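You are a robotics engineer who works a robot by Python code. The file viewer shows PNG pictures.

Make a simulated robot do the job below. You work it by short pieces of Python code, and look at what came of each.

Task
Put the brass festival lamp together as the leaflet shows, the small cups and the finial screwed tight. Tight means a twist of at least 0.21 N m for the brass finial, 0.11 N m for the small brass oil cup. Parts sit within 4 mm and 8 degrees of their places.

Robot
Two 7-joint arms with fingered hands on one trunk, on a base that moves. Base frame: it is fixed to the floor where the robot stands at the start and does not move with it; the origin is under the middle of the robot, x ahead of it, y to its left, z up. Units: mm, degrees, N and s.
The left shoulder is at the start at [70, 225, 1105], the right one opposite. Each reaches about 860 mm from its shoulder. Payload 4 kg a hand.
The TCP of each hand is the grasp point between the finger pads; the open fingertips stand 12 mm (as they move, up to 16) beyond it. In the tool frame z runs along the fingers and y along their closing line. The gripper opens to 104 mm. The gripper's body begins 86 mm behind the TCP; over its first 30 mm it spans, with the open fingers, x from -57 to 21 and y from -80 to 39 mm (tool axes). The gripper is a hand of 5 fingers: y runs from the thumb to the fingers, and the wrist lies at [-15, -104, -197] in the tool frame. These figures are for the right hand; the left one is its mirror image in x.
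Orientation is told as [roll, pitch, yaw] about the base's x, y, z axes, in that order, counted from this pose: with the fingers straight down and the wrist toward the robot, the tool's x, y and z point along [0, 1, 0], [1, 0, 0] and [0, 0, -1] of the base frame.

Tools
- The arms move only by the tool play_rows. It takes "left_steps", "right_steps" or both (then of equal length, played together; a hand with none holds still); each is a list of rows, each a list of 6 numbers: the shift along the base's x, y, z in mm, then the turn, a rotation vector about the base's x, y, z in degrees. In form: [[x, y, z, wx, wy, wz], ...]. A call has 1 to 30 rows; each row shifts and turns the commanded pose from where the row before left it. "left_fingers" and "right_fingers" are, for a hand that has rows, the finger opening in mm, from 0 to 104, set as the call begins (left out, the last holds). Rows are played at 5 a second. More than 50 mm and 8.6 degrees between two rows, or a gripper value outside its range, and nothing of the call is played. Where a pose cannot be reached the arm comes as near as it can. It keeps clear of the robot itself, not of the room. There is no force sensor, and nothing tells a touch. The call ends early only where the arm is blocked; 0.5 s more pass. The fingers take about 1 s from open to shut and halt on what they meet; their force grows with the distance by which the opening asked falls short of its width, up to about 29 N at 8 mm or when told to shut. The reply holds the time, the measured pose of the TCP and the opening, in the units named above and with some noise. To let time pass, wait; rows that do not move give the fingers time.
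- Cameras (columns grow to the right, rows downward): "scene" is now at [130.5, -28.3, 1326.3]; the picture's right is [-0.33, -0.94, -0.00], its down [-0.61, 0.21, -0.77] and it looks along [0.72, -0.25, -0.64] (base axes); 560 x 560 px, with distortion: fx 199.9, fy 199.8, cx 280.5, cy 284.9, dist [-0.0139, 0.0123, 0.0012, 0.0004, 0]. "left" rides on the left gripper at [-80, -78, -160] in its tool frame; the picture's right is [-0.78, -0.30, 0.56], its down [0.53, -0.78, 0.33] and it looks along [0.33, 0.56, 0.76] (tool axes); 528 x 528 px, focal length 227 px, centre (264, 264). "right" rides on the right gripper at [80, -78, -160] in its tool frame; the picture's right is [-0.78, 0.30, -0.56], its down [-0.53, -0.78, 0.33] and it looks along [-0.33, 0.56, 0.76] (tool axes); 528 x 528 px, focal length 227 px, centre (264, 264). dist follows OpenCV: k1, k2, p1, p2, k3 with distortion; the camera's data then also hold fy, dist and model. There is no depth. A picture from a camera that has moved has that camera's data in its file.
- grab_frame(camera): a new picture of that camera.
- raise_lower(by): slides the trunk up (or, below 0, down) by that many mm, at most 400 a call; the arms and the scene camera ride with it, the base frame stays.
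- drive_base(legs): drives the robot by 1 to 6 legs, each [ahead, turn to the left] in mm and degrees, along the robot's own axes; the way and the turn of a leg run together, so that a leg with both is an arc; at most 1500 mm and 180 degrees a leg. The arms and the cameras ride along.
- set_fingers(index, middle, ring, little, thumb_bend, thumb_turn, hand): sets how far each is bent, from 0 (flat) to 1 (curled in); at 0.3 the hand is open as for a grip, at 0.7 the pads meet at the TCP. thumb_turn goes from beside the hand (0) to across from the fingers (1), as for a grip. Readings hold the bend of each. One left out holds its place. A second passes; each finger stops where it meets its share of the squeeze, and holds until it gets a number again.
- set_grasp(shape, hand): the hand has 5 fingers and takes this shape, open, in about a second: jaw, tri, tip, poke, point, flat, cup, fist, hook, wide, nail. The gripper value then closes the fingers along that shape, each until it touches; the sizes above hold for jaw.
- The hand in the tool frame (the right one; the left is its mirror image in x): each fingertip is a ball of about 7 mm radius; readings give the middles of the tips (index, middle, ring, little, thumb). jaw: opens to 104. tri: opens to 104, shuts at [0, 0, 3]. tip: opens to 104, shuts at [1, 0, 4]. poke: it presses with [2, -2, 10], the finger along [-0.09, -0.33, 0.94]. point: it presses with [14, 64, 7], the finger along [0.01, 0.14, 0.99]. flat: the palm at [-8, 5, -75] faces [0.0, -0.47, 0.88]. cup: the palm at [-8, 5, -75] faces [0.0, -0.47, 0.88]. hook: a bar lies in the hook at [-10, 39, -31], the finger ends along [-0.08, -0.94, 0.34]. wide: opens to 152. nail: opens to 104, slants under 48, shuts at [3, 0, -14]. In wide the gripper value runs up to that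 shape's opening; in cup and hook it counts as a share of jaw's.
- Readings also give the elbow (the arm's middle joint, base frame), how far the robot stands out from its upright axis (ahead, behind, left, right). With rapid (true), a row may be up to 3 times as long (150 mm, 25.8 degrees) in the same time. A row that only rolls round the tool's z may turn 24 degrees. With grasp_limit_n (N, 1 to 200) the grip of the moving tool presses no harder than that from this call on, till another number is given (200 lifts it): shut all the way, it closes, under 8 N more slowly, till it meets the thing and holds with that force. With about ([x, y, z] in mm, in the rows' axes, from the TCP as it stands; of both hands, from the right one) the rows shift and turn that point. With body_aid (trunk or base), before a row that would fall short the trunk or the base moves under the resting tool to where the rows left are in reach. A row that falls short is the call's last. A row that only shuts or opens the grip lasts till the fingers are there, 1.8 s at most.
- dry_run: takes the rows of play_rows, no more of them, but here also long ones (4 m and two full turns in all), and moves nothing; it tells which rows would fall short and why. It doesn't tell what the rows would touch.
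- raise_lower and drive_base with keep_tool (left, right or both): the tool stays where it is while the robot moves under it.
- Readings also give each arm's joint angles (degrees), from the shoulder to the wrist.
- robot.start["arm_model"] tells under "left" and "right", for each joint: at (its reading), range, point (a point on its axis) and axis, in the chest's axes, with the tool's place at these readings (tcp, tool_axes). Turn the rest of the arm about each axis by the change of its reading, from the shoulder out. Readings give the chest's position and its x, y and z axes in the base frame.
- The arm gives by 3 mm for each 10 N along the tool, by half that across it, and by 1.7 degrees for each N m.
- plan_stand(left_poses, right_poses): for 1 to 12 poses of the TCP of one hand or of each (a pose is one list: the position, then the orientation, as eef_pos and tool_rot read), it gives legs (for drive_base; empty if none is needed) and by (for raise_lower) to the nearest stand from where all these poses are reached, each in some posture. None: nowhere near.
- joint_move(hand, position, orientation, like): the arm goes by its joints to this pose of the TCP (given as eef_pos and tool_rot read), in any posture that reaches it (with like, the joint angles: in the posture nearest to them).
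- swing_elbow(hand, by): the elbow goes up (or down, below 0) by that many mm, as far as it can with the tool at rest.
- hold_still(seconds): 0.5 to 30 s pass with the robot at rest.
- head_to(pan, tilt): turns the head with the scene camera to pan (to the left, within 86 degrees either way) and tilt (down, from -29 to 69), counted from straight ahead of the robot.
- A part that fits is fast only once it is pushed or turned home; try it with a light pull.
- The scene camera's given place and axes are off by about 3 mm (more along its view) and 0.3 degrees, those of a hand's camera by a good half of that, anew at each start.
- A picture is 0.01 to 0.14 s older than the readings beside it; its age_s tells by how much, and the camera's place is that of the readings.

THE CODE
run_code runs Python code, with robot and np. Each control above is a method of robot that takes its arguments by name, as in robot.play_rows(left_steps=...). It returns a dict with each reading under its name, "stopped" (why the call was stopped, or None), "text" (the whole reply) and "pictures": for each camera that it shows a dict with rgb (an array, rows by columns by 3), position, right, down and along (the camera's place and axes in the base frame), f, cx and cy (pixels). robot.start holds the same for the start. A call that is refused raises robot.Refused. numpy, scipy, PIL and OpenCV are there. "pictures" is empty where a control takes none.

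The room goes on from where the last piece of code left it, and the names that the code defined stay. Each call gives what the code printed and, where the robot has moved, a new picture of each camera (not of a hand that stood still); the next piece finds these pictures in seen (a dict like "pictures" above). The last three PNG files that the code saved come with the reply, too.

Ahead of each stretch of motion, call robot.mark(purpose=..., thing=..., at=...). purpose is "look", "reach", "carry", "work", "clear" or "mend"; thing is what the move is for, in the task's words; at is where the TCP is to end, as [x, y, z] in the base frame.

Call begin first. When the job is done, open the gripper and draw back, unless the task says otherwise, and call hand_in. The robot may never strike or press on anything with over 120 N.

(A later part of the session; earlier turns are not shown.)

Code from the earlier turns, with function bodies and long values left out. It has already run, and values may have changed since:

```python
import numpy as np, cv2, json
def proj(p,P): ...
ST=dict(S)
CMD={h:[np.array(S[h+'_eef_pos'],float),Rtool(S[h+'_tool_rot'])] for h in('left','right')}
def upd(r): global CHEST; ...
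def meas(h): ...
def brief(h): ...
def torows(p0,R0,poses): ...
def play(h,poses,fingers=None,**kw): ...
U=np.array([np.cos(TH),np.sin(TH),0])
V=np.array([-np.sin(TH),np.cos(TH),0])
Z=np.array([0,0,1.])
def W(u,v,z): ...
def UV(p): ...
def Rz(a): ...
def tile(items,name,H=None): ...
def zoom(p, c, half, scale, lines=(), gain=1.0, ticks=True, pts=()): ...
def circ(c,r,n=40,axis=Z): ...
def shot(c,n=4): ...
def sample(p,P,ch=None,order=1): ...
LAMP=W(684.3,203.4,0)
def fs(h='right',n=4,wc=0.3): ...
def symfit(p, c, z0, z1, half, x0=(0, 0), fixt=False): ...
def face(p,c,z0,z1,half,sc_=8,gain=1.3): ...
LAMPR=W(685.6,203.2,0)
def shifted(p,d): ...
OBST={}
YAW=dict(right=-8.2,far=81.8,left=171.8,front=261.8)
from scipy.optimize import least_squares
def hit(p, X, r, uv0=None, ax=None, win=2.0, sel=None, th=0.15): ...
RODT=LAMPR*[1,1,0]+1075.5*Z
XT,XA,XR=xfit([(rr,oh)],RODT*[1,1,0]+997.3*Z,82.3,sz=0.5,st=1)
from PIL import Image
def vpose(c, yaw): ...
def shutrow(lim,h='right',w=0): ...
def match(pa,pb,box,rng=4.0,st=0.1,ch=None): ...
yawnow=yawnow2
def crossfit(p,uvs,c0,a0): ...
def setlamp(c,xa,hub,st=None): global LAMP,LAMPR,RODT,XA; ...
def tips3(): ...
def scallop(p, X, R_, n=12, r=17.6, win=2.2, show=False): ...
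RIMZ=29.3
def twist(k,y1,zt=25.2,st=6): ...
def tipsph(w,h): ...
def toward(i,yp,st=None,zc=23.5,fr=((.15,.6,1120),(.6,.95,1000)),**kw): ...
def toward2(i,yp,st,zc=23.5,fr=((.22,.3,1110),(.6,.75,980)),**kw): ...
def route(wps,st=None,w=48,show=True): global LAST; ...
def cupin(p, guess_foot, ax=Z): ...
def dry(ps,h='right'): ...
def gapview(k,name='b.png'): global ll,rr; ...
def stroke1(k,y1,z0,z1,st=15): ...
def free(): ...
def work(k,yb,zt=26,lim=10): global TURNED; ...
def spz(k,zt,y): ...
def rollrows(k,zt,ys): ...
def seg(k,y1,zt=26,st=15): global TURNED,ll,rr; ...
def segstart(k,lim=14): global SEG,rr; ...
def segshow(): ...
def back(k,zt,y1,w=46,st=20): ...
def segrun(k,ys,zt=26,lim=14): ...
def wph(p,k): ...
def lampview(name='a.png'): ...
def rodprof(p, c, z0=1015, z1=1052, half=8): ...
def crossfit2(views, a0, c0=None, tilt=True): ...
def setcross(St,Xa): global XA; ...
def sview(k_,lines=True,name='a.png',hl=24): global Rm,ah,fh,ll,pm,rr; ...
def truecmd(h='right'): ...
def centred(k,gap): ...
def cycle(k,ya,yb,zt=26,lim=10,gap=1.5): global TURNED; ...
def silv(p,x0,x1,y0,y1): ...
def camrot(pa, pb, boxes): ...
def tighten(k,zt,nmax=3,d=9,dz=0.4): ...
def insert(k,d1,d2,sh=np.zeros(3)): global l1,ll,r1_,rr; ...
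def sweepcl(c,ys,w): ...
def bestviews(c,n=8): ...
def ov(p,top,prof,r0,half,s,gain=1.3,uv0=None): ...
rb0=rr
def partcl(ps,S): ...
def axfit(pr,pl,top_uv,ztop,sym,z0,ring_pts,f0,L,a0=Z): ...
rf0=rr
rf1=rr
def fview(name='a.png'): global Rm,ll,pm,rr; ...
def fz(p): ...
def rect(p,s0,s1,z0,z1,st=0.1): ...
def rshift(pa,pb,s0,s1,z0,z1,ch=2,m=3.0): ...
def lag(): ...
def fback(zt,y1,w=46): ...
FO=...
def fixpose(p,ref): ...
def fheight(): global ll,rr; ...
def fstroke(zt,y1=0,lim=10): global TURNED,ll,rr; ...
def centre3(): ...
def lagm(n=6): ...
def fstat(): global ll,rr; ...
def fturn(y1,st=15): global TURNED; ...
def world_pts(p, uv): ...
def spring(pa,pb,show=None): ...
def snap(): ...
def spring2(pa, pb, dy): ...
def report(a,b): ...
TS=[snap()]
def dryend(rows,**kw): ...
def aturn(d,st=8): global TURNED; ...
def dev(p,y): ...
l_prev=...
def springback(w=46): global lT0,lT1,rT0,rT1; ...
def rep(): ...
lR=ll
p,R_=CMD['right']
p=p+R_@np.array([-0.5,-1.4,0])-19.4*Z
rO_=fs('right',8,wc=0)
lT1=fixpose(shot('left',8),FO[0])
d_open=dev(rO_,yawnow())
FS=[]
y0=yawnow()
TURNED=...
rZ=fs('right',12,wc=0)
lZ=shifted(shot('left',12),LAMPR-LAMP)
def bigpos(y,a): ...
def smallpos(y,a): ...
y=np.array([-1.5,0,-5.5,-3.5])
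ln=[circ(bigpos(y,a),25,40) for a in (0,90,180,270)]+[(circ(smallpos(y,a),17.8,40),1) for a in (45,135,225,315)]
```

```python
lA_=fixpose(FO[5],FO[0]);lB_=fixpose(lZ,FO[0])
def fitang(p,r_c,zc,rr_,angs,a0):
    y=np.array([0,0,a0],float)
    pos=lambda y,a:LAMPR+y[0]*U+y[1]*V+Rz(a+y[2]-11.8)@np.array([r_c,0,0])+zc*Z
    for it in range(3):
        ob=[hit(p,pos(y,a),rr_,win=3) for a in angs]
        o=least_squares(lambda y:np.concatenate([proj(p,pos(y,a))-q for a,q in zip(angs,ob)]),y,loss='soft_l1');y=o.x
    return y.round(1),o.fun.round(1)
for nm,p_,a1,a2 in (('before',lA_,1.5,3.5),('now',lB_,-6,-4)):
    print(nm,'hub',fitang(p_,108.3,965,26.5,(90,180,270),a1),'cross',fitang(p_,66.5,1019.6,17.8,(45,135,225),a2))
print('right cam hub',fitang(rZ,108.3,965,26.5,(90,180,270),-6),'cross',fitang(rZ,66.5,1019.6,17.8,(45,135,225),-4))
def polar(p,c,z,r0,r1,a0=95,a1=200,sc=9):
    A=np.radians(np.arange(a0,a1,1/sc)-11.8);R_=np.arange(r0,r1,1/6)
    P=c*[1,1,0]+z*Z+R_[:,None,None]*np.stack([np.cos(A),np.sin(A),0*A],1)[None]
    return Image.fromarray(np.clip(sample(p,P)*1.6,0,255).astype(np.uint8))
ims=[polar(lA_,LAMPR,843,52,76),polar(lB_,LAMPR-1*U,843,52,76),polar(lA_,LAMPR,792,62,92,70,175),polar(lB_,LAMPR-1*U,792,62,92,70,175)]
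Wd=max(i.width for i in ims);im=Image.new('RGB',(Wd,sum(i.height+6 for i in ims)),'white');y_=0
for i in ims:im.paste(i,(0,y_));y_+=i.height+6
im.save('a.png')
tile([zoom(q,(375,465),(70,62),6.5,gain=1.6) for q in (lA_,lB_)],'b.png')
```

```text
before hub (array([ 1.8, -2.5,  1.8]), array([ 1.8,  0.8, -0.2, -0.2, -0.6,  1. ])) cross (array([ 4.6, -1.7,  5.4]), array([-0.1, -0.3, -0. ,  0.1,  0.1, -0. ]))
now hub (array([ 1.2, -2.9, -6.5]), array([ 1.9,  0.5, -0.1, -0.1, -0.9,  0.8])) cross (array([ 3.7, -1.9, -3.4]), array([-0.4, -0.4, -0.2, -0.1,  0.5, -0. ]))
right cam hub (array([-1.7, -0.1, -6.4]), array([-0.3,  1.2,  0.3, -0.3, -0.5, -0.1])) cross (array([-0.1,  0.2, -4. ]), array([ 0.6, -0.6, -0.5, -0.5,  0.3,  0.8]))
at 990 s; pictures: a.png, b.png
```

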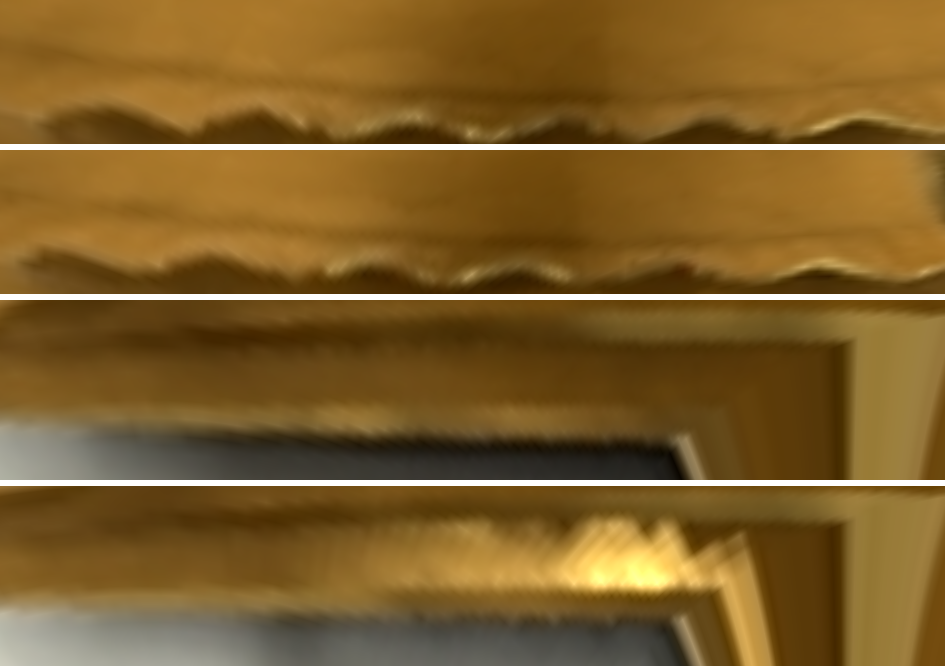

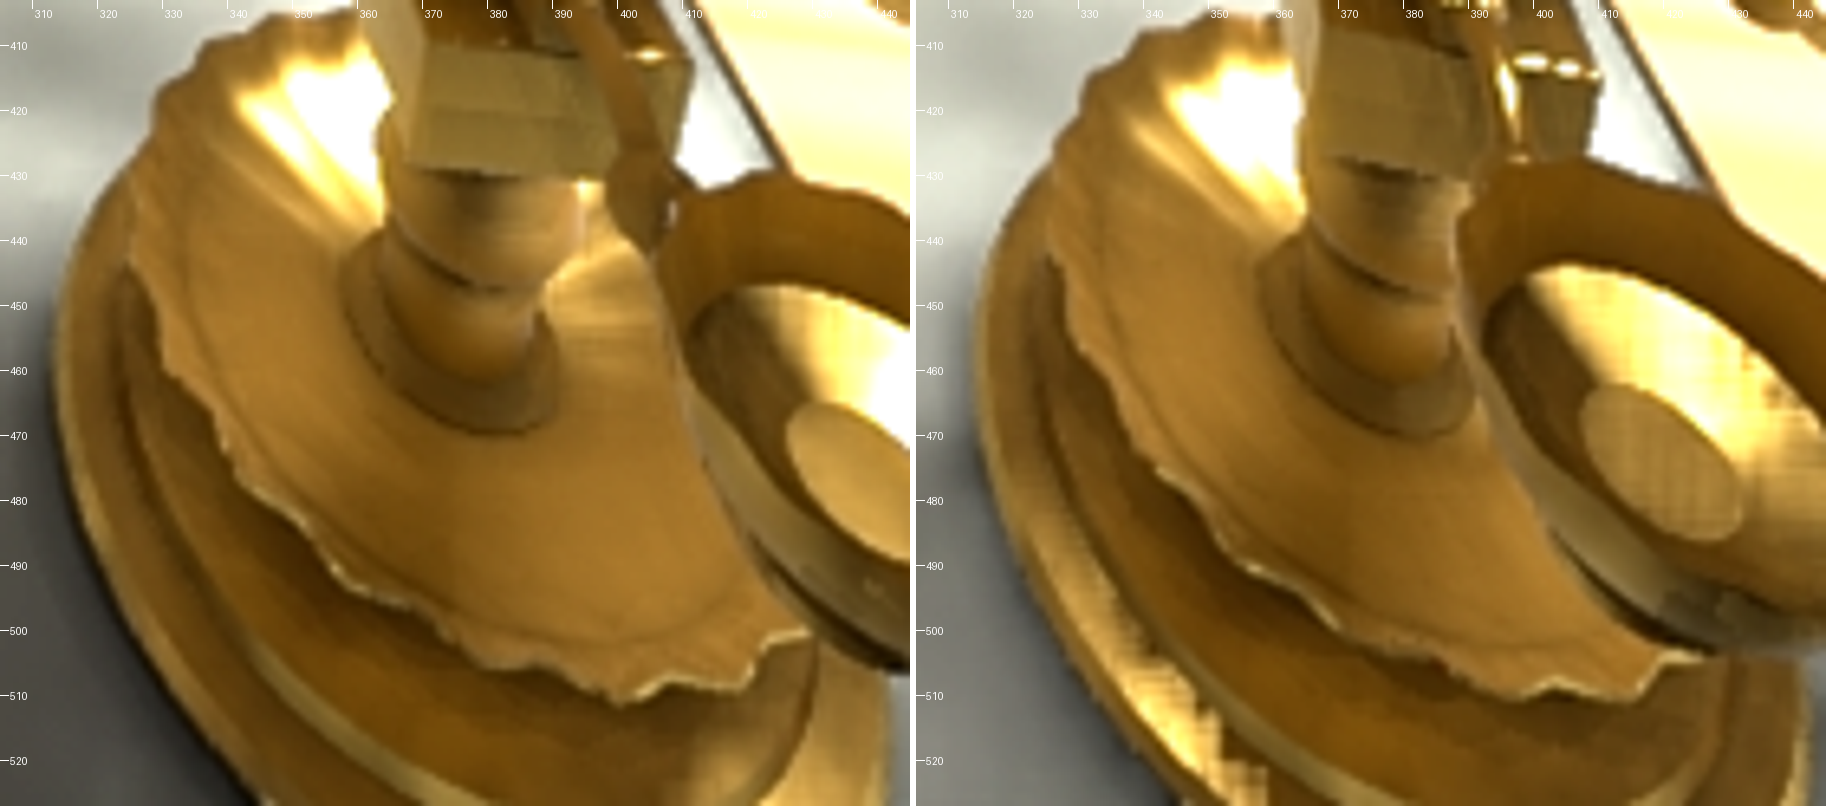

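```python
from scipy.ndimage import gaussian_filter1d as gf1
def footedge(p,c,z,r0,a0,a1,win=7):
    A=np.arange(a0,a1,0.25);R_=np.arange(r0-win,r0+win,0.05);Ar=np.radians(A-11.8)
    P=c*[1,1,0]+z*Z+R_[None,:,None]*np.stack([np.cos(Ar),np.sin(Ar),0*Ar],1)[:,None]
    col=sample(p,P).astype(float);ch=(col[...,0]-col[...,2])/(col.sum(-1)+10)
    hi=np.percentile(ch,85,axis=1);lo=np.percentile(ch[:,-40:],50,axis=1);t=np.clip((ch-lo[:,None])/(hi-lo)[:,None],0,1)
    k=np.array([np.nonzero(r>0.5)[0].max() for r in t]);out=[]
    for r,i in zip(t,k):
        a,b=max(i-30,0),min(i+30,len(r));out.append(R_[a]+r[a:b].sum()*0.05)
    return A,np.array(out)
def spec(A,r,Ns=(16,20,24,28,32,36,40,48,56,64,72,96)):
    d=r-np.polyval(np.polyfit(A-A.mean(),r,5),A-A.mean());w=np.hanning(len(A));o={}
    for N in Ns:
        a=(d*w*np.exp(1j*N*np.radians(A))).sum()/w.sum()*2;o[N]=(round(abs(a),3),round(np.degrees(np.angle(a))/N%(360/N),1))
    return o,d
import itertools
for nm,p_,rng in (('lA_',lA_,(70,140)),('lB_',lB_,(70,140)),('rb0',rb0,(185,285)),('rf0',rf0,(-75,10)),('rZ',rZ,(115,170))):
    try:
        A,r=footedge(p_,LAMPR,782,86,*rng);o,d=spec(A,r);print(nm,r.mean().round(1),d.std().round(3),{k_:tuple(map(float,v)) for k_,v in o.items()})
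    except Exception as e:print(nm,e)
tile([zoom(rb0,(140,190),(110,75),4.3,gain=1.3),zoom(rf0,(100,80),(100,75),4.3,gain=1.5)],'a.png')
```

```text
lA_ 83.6 0.135 {16: (0.113, 19.2), 20: (0.167, 17.1), 24: (0.17, 1.0), 28: (0.105, 2.6), 32: (0.03, 5.3), 36: (0.033, 8.3), 40: (0.019, 1.3), 48: (0.049, 4.1), 56: (0.035, 4.8), 64: (0.015, 0.5), 72: (0.012, 3.6), 96: (0.016, 2.6)}
lB_ 82.4 0.103 {16: (0.109, 10.1), 20: (0.095, 9.1), 24: (0.073, 8.7), 28: (0.037, 9.0), 32: (0.011, 9.3), 36: (0.011, 10.0), 40: (0.026, 1.6), 48: (0.019, 3.7), 56: (0.016, 2.0), 64: (0.016, 4.5), 72: (0.013, 1.6), 96: (0.008, 1.3)}
rb0 85.0 0.156 {16: (0.111, 3.7), 20: (0.11, 12.3), 24: (0.033, 5.7), 28: (0.038, 3.6), 32: (0.018, 0.8), 36: (0.02, 6.6), 40: (0.022, 2.0), 48: (0.024, 4.4), 56: (0.013, 0.6), 64: (0.032, 1.0), 72: (0.002, 1.4), 96: (0.006, 2.6)}
rf0 84.0 0.076 {16: (0.02, 17.6), 20: (0.036, 8.7), 24: (0.04, 1.4), 28: (0.014, 11.8), 32: (0.032, 9.3), 36: (0.024, 5.7), 40: (0.014, 2.9), 48: (0.015, 0.6), 56: (0.017, 3.7), 64: (0.032, 0.9), 72: (0.032, 2.0), 96: (0.006, 3.4)}
rZ 85.4 1.602 {16: (0.826, 3.7), 20: (0.785, 15.1), 24: (0.626, 8.6), 28: (0.578, 4.2), 32: (0.505, 1.0), 36: (0.527, 8.6), 40: (0.588, 5.3), 48: (0.484, 0.3), 56: (0.291, 3.1), 64: (0.257, 5.5), 72: (0.169, 2.3), 96: (0.173, 2.9)}
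at 990 s; pictures: a.png
```

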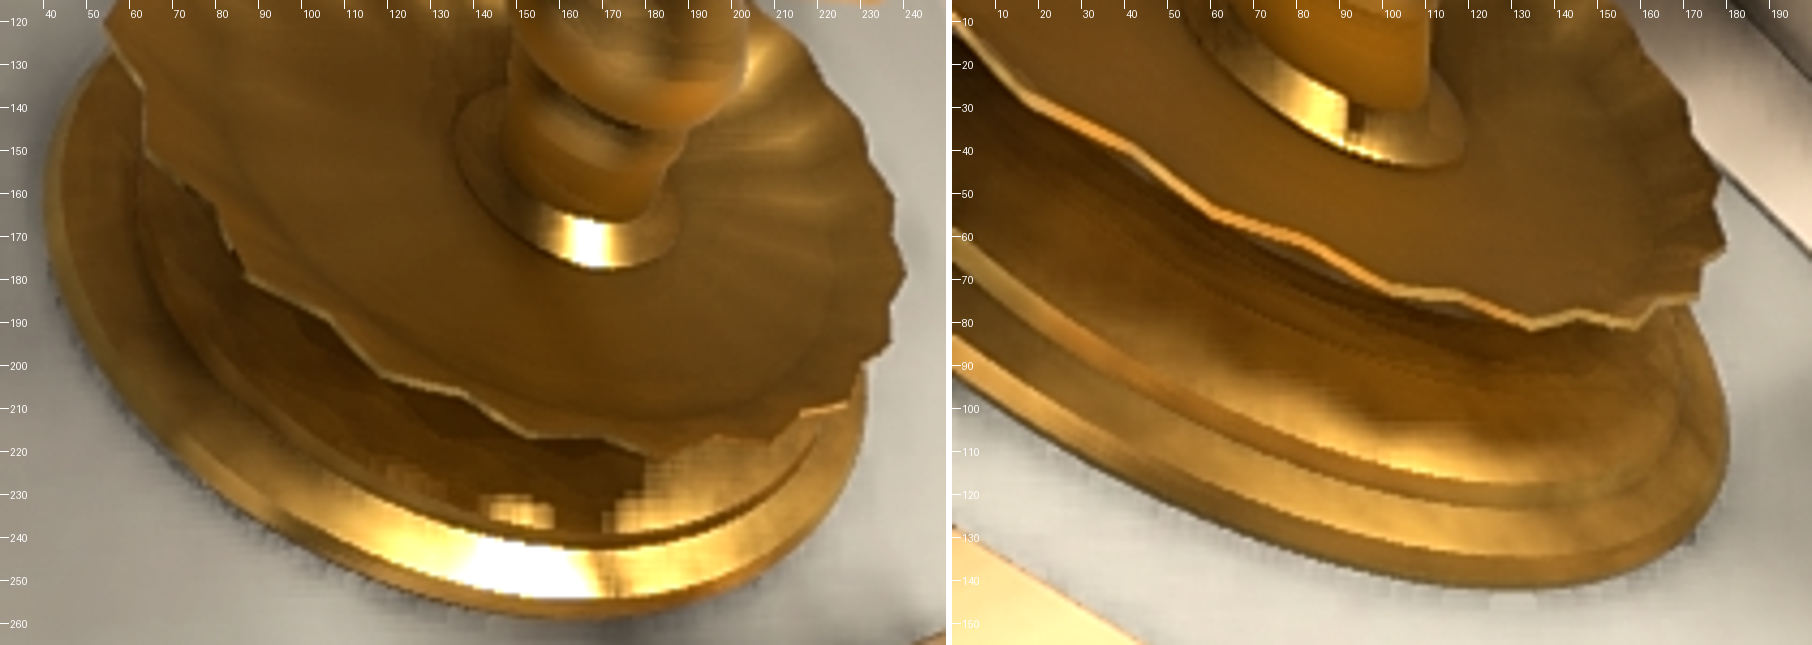

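```python
def lobes(p,c,z,r0,a0,a1,N,win=6,show=False):
    A=np.arange(a0,a1,0.25);R_=np.arange(r0-win,r0+win,0.1);Ar=np.radians(A-11.8)
    P=c*[1,1,0]+z*Z+R_[None,:,None]*np.stack([np.cos(Ar),np.sin(Ar),0*Ar],1)[:,None]
    g=gf1(sample(p,P).astype(float).sum(-1),3,axis=1);dg=-np.gradient(g,axis=1);w=np.clip(dg-0.5*dg.max(1,keepdims=True),0,None);r=(w*R_).sum(1)/np.maximum(w.sum(1),1e-9)
    d=r-np.polyval(np.polyfit(A-A.mean(),r,2),A-A.mean());h=np.hanning(len(A));a=(d*h*np.exp(1j*N*np.radians(A))).sum()/h.sum()*2
    if show:print({n:round(abs((d*h*np.exp(1j*n*np.radians(A))).sum()/h.sum()*2),2) for n in range(16,26)},r.mean())
    return round(float(np.degrees(np.angle(a))/N%(360/N)),1),round(float(abs(a)),2)
seq=[('1275',FO[5],0),('1513',FO[6],0),('1529',TS[-1]['l'],0),('1623',l_prev,-3),('1671',lR,-7),('1690',FS[1][2],-7.5),('1697',FS[2][2],-8),('end',lZ,-8)]
lobes(lA_,LAMPR,843,72,110,195,21,show=True)
for nm,p_,da in seq:
    p_=fixpose(p_,FO[0]);h_,_=fitang(p_,108.3,965,26.5,(90,180,270),1.8+da);x_,_=fitang(p_,66.5,1019.6,17.8,(45,135,225),5.4+da)
    c=LAMPR+(h_[0]-1.8)*U+(h_[1]+2.5)*V
    print(nm,'hub',h_,'cross',x_,'large dish',lobes(p_,c,843,72,110,195,21))
for z in (835,839,843,847):print(z,lobes(rb0,LAMPR,z,70,190,300,20,win=9,show=True))
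```

```text
{16: np.float64(0.44), 17: np.float64(0.67), 18: np.float64(0.93), 19: np.float64(1.17), 20: np.float64(1.35), 21: np.float64(1.44), 22: np.float64(1.44), 23: np.float64(1.33), 24: np.float64(1.14), 25: np.float64(0.9)} 73.31428344479001
1275 hub [ 1.8 -2.5  1.8] cross [ 4.6 -1.7  5.4] large dish (12.1, 1.44)
1513 hub [ 2.  -3.9  1.8] cross [ 4.5 -2.6  5.6] large dish (11.6, 1.28)
1529 hub [ 1.3 -3.2  1.5] cross [ 3.9 -1.7  5.3] large dish (11.8, 1.35)
1623 hub [ 2.6  0.4 -0.7] cross [4.9 0.8 2.7] large dish (11.4, 1.32)
1671 hub [ 0.9 -2.  -5.7] cross [ 3.4 -1.3 -2.4] large dish (7.6, 1.27)
1690 hub [ 2.2 -2.8 -6. ] cross [ 4.5 -2.1 -2.8] large dish (7.4, 1.34)
1697 hub [ 1.5 -2.4 -6.6] cross [ 3.9 -1.6 -4. ] large dish (6.7, 1.25)
end hub [ 1.2 -2.9 -6.5] cross [ 3.7 -1.9 -3.4] large dish (7.1, 1.11)
{16: np.float64(1.56), 17: np.float64(1.31), 18: np.float64(1.23), 19: np.float64(1.3), 20: np.float64(1.33), 21: np.float64(1.21), 22: np.float64(0.93), 23: np.float64(0.63), 24: np.float64(0.64), 25: np.float64(0.93)} 71.7871910077995
835 (1.3, 1.33)
{16: np.float64(1.17), 17: np.float64(0.86), 18: np.float64(0.64), 19: np.float64(0.6), 20: np.float64(0.65), 21: np.float64(0.63), 22: np.float64(0.48), 23: np.float64(0.39), 24: np.float64(0.68), 25: np.float64(1.11)} 73.06421830270945
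839 (1.2, 0.65)
{16: np.float64(1.79), 17: np.float64(1.9), 18: np.float64(1.93), 19: np.float64(1.85), 20: np.float64(1.73), 21: np.float64(1.68), 22: np.float64(1.78), 23: np.float64(1.98), 24: np.float64(2.14), 25: np.float64(2.17)} 73.64330162958602
843 (12.4, 1.73)
{16: np.float64(0.14), 17: np.float64(0.39), 18: np.float64(0.56), 19: np.float64(0.63), 20: np.float64(0.6), 21: np.float64(0.51), 22: np.float64(0.4), 23: np.float64(0.33), 24: np.float64(0.3), 25: np.float64(0.3)} 72.56387548896346
847 (4.8, 0.6)
at 990 s; pictures: none, as the robot has not moved
```

```python
p,R_=CMD['right'];pl,Rl=CMD['left'];print(UV(p),UV(pl),UV(meas('left')[0]),ST['left_joint angles'],ST['left_elbow'] if 'left_elbow' in ST else [k_ for k_ in ST if 'elbow' in k_])
OBST['fin']=[np.r_[LAMPR+1087*Z,15],np.r_[LAMPR+1103*Z,9],np.r_[LAMPR+1116*Z,5]]
wps=[(p+12*Z,R_,14),(p+66*Z,R_,30),vpose(W(650,110,1165),28),vpose(W(620,-40,1130),22)]
ps,o=route(wps,w=50);n=len(ps)
s_=np.linspace(0,1,n+1)[1:];s_=s_*s_*(3-2*s_);pls=[(pl+a*(-90*U+25*V+20*Z),Rl) for a in s_]
ok=dry(ps) and dry(pls,'left');print(n,ok)
```

```text
[ 682.4  219.3 1085.9] [ 590.1  365.8 1086.5] [ 591.9  366.2 1085.1] [7.2, 53.6, -33.8, 119.3, -5.1, -3.8, 89.3] [164.1, 438.9, 1128.2]
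[ 682.  219. 1092.] 31 [ 101.   28. -110.  120.   53.  -77.  102.] [ 742. -108. 1382.] 0.1
[ 676.  198. 1154.] 30 [ 108.   32. -105.  124.   62.  -81.   99.] [ 737. -135. 1417.] 0.0
[ 646.   88. 1160.] 27 [ 112.   48. -106.  143.   63.  -87.  105.] [ 729. -226. 1417.] 17.2
[ 624.  -22. 1134.] 23 [ 114.   78. -113.  143.   54.  -89.   98.] [ 660. -376. 1360.] 153.7
[ 620.  -40. 1130.] 22 [ 114.   88. -115.  143.   52.  -89.   92.] [ 624. -411. 1337.] 175.7
[[  9.  16.  26.  26.  41.  73. 105. 137. 163. 184. 191.]
 [176. 194. 217. 238. 261. 286. 301. 308. 324. 351. 374.]] max joint step 13.0
right hand would fall short: row 7, 8, 9, 10, 11 (row 7: joint 4 at its end (1 is at the shoulder); short by 9.0 mm and 0.0 degrees; the last pose is in reach with the trunk moved by -250.0 mm; with body_aid the robot looks for a place from which the rows are in reach)
11 False
at 990 s; pictures: scene
```

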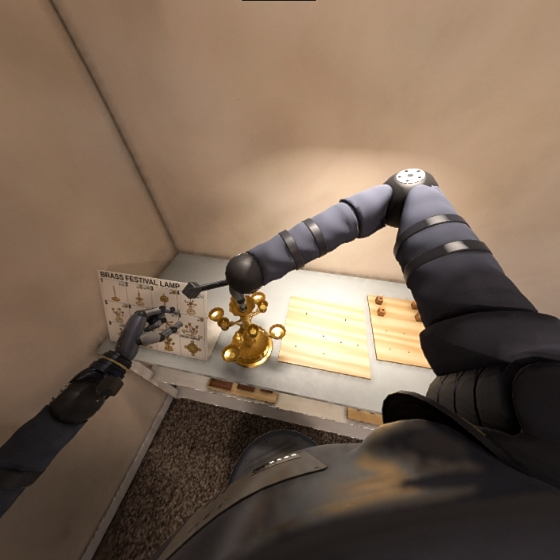

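```python
wps=[(p+12*Z,R_,14),(p+64*Z,R_,30),vpose(W(725,125,1140),35),vpose(W(775,10,1040),38),vpose(W(785,-25,985),38)]
ps,o=route(wps,w=50);n=len(ps)
s_=np.linspace(0,1,n+1)[1:];s_=s_*s_*(3-2*s_);pls=[(pl+a*(-80*U+25*V+15*Z),Rl) for a in s_]
ok=dry(ps) and dry(pls,'left');print(n,ok)
if ok and LAST[2][0][2:].min()>=20:
    robot.mark(purpose='clear',thing='brass festival lamp',at=ps[-1][0].round().tolist())
    r=upd(robot.play_rows(right_steps=torows(*CMD['right'],ps),left_steps=torows(*CMD['left'],pls),right_fingers=56,left_fingers=56))
    CMD['right']=[ps[-1][0].copy(),ps[-1][1].copy()];CMD['left']=[pls[-1][0].copy(),Rl.copy()]
    print(r['stopped']);brief('right');brief('left')
    rE=fs('right',16,wc=0);lE=shot('left',12)
    tile([zoom(rE,LAMPR+930*Z,(130,150),3.2,gain=1.4),zoom(lE,LAMPR+950*Z,(110,125),3.85,gain=1.2)],'a.png')
```

```text
[ 682.  219. 1093.] 31 [ 101.   28. -110.  120.   53.  -77.  102.] [ 742. -108. 1382.] 0.1
[ 695.  191. 1147.] 32 [ 107.   35. -106.  124.   61.  -77.   95.] [ 740. -154. 1410.] 0.0
[ 740.   92. 1111.] 36 [ 106.   58. -113.  132.   52.  -67.   81.] [ 720. -280. 1376.] 0.0
[ 776.    7. 1035.] 38 [  99.   75. -121.  129.   41.  -51.   69.] [ 675. -360. 1338.] 0.0
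[785. -25. 985.] 38 [  93.   78. -125.  125.   32.  -43.   70.] [ 664. -373. 1325.] 0.0
[[  9.  16.  28.  31.  55.  86.  95.  95. 108. 120. 122. 128.]
 [177. 195. 219. 232. 246. 261. 265. 274. 287. 299. 287. 282.]] max joint step 8.0
every row is in reach
every row is in reach
12 True
None
right t 992.5 pos [762.7, -186.9, 983.7] rot [-0.2, -0.2, 26.4] w 55.4 q [88.9, 78.0, -121.4, 124.3, 30.7, -43.0, 69.9] err [-0.6 -1.9 -1.3] [-0.1 -0.3  0.2] stopped None
left t 992.5 pos [580.2, 277.3, 1100.1] rot [-49.1, -37.4, 18.0] w 54.0 q [-19.0, 61.3, -9.6, 125.5, -3.0, 5.8, 89.8] err [ 1.  -0.9 -1.4] [-0.  -0.  -0.1] stopped None
at 993 s; pictures: scene, right, left, a.png
```

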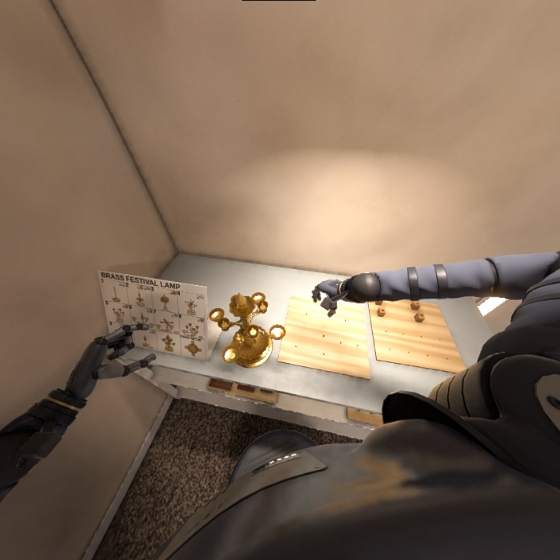

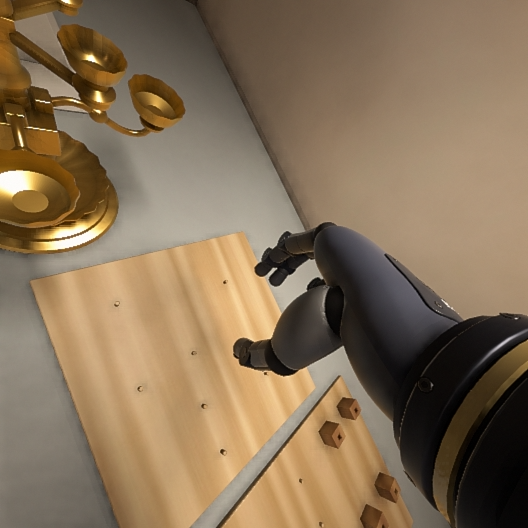

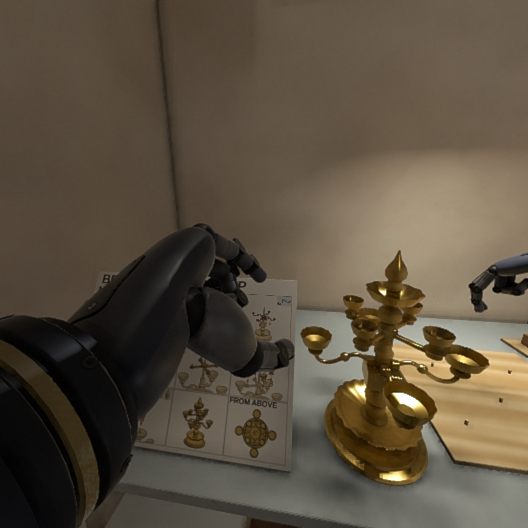

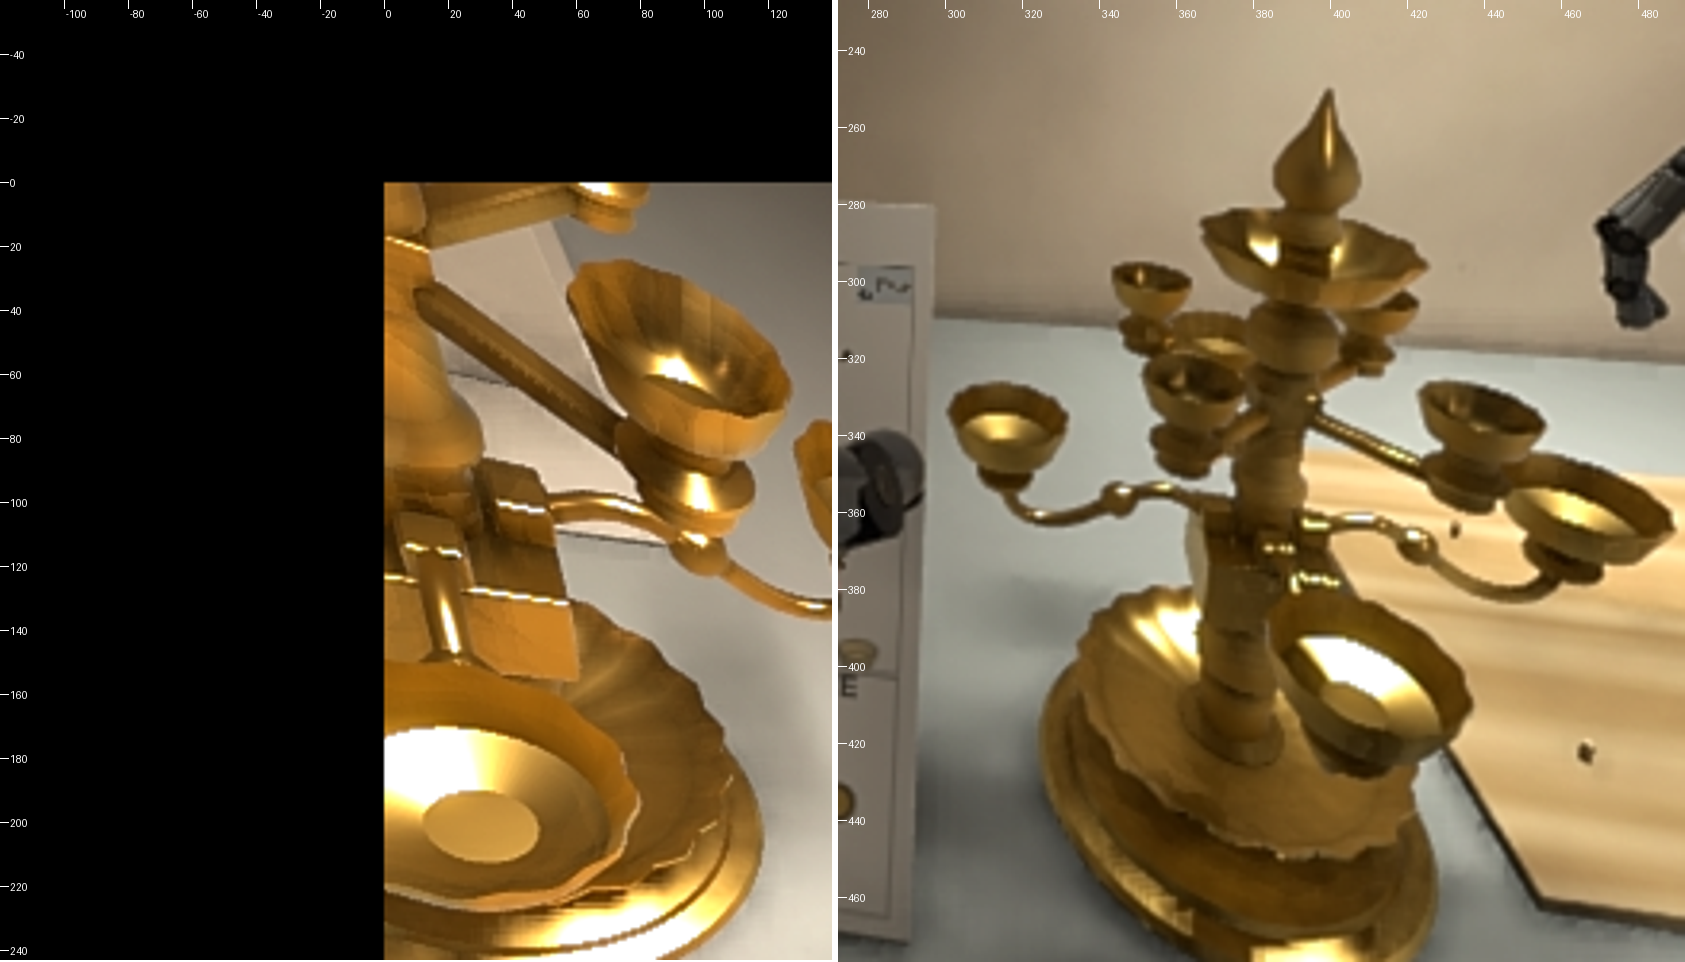

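```python
for rng in ((-105,-10),(-100,-35),(-70,0)):
    A,r=footedge(rE,LAMPR-1*U,782,86,*rng);o,d=spec(A,r,(48,56,60,64,68,72,80));print(rng,r.mean().round(1),d.std().round(3),{k_:tuple(map(float,v)) for k_,v in o.items()})
for nm,p_,rng in (('rb0',rb0,(185,285)),('rf0',rf0,(-75,10)),('rf1',rf1,(-75,10))):
    A,r=footedge(p_,LAMPR,782,86,*rng);o,d=spec(A,r,(48,56,60,64,68,72,80));print(nm,{k_:tuple(map(float,v)) for k_,v in o.items()})
sE=robot.grab_frame(camera='scene')['pictures']['scene']
tile([zoom(lE,(225,415),(70,55),7,gain=1.7,ticks=False),zoom(lE,(393,368),(100,125),3.1,gain=1.3,ticks=False)],'a.png')
tile([zoom(sE,(335,330),(150,55),6,gain=1.1,ticks=False)],'b.png')
print(ST['right_width'],ST['left_width'],match(lB_,fixpose(lZ,FO[0]),(283,340,326,390)))
```

```text
(-105, -10) 85.8 0.095 {48: (0.02, 5.1), 56: (0.007, 4.4), 60: (0.024, 4.7), 64: (0.018, 1.3), 68: (0.009, 1.2), 72: (0.022, 2.6), 80: (0.004, 0.4)}
(-100, -35) 85.9 0.087 {48: (0.023, 5.1), 56: (0.015, 4.1), 60: (0.023, 5.1), 64: (0.021, 0.6), 68: (0.023, 1.8), 72: (0.029, 2.5), 80: (0.007, 3.9)}
(-70, 0) 85.9 0.09 {48: (0.023, 4.2), 56: (0.027, 6.3), 60: (0.038, 4.1), 64: (0.042, 2.0), 68: (0.034, 0.2), 72: (0.018, 3.7), 80: (0.013, 0.9)}
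rb0 {48: (0.024, 4.4), 56: (0.013, 0.6), 60: (0.027, 3.7), 64: (0.032, 1.0), 68: (0.013, 3.3), 72: (0.002, 1.4), 80: (0.009, 2.6)}
rf0 {48: (0.015, 0.6), 56: (0.017, 3.7), 60: (0.02, 2.6), 64: (0.032, 0.9), 68: (0.036, 4.1), 72: (0.032, 2.0), 80: (0.012, 0.0)}
rf1 {48: (0.032, 1.8), 56: (0.043, 4.0), 60: (0.03, 1.6), 64: (0.017, 0.0), 68: (0.018, 4.3), 72: (0.024, 2.8), 80: (0.025, 4.0)}
55.4 54.0 ([0.0, 0.0], 1.0)
at 993 s; pictures: a.png, b.png
```

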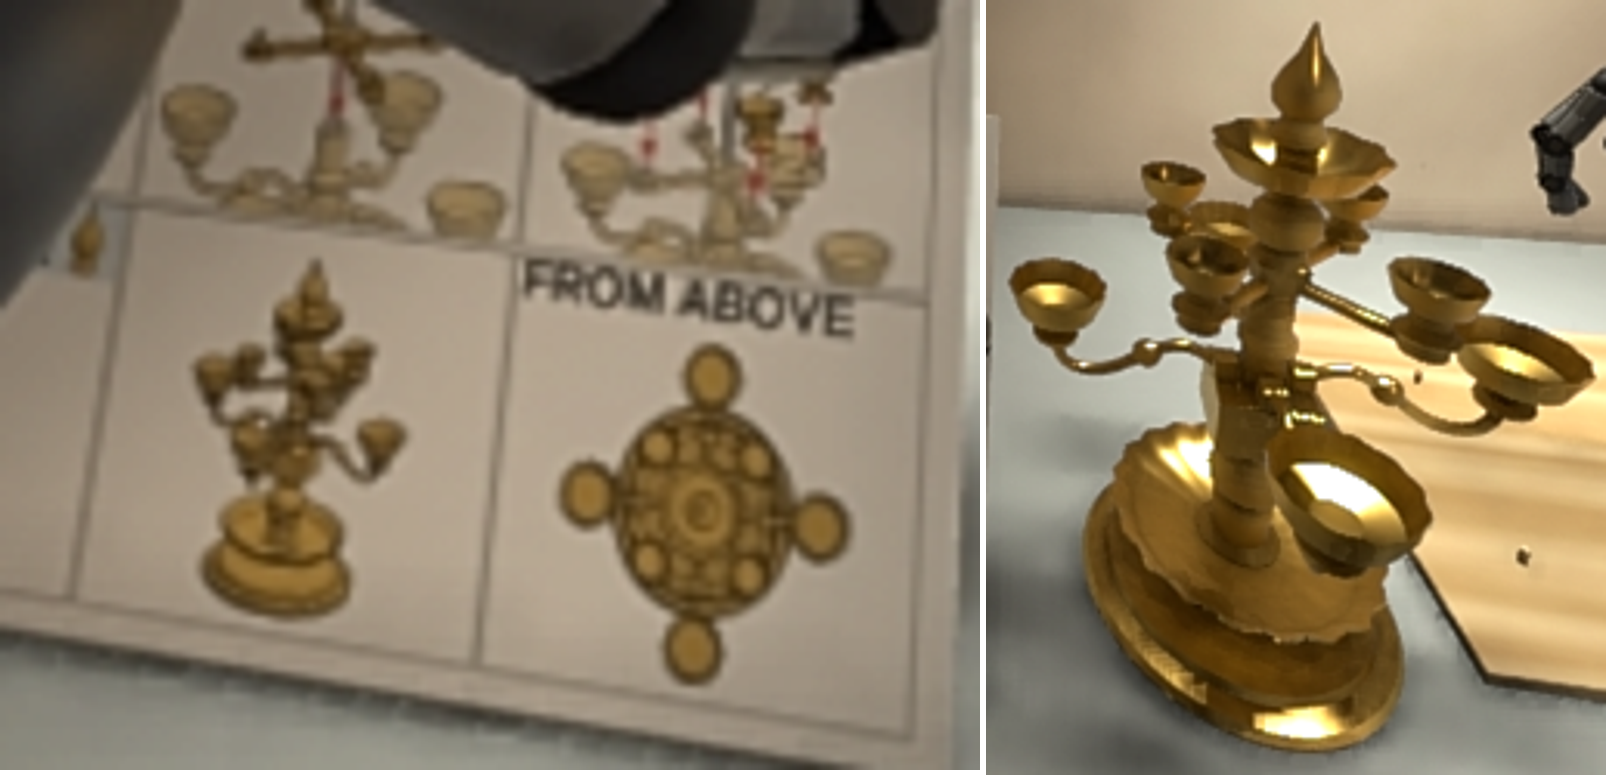

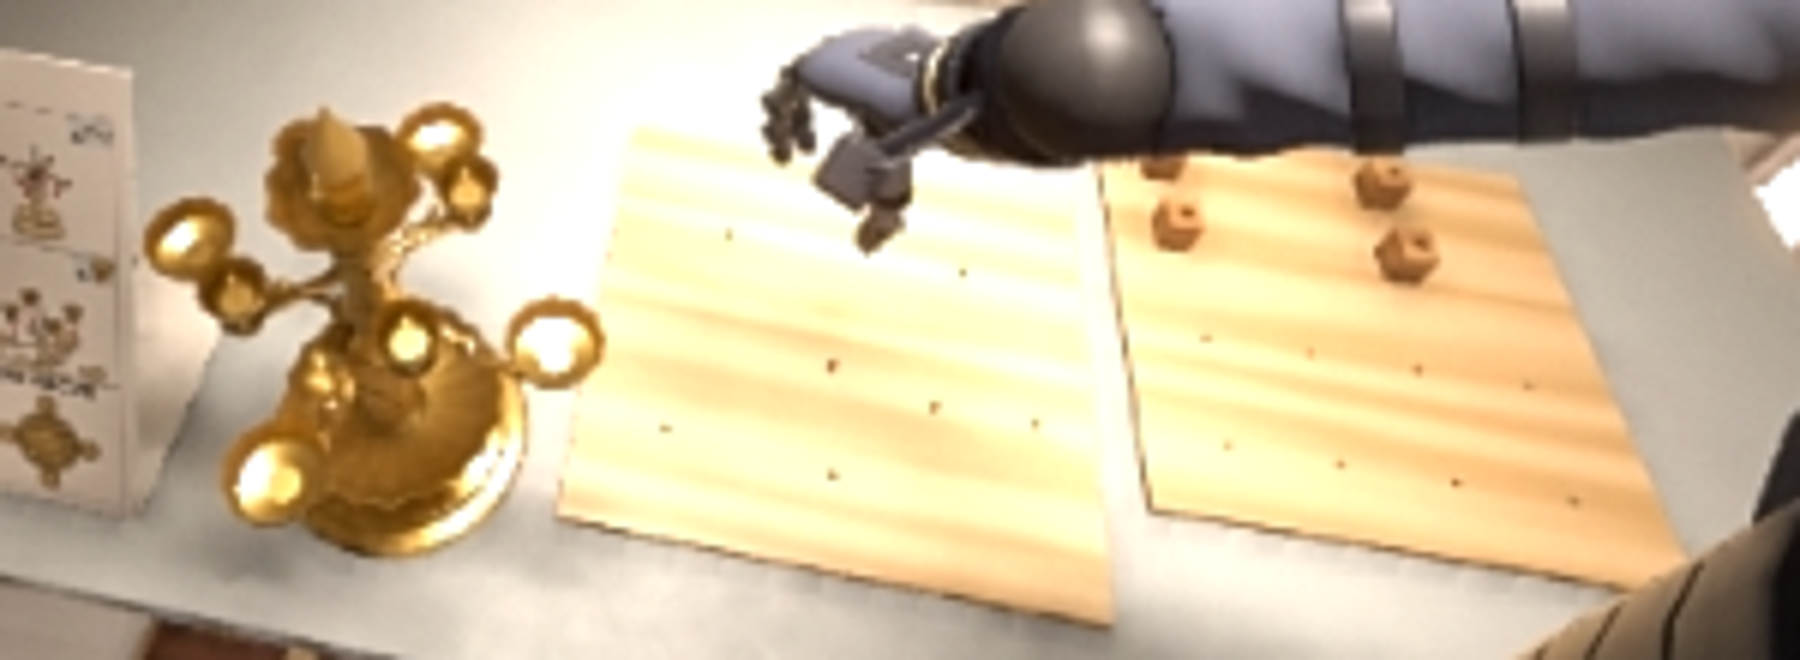

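Request:
hand_in()

```text
Handed in.
```

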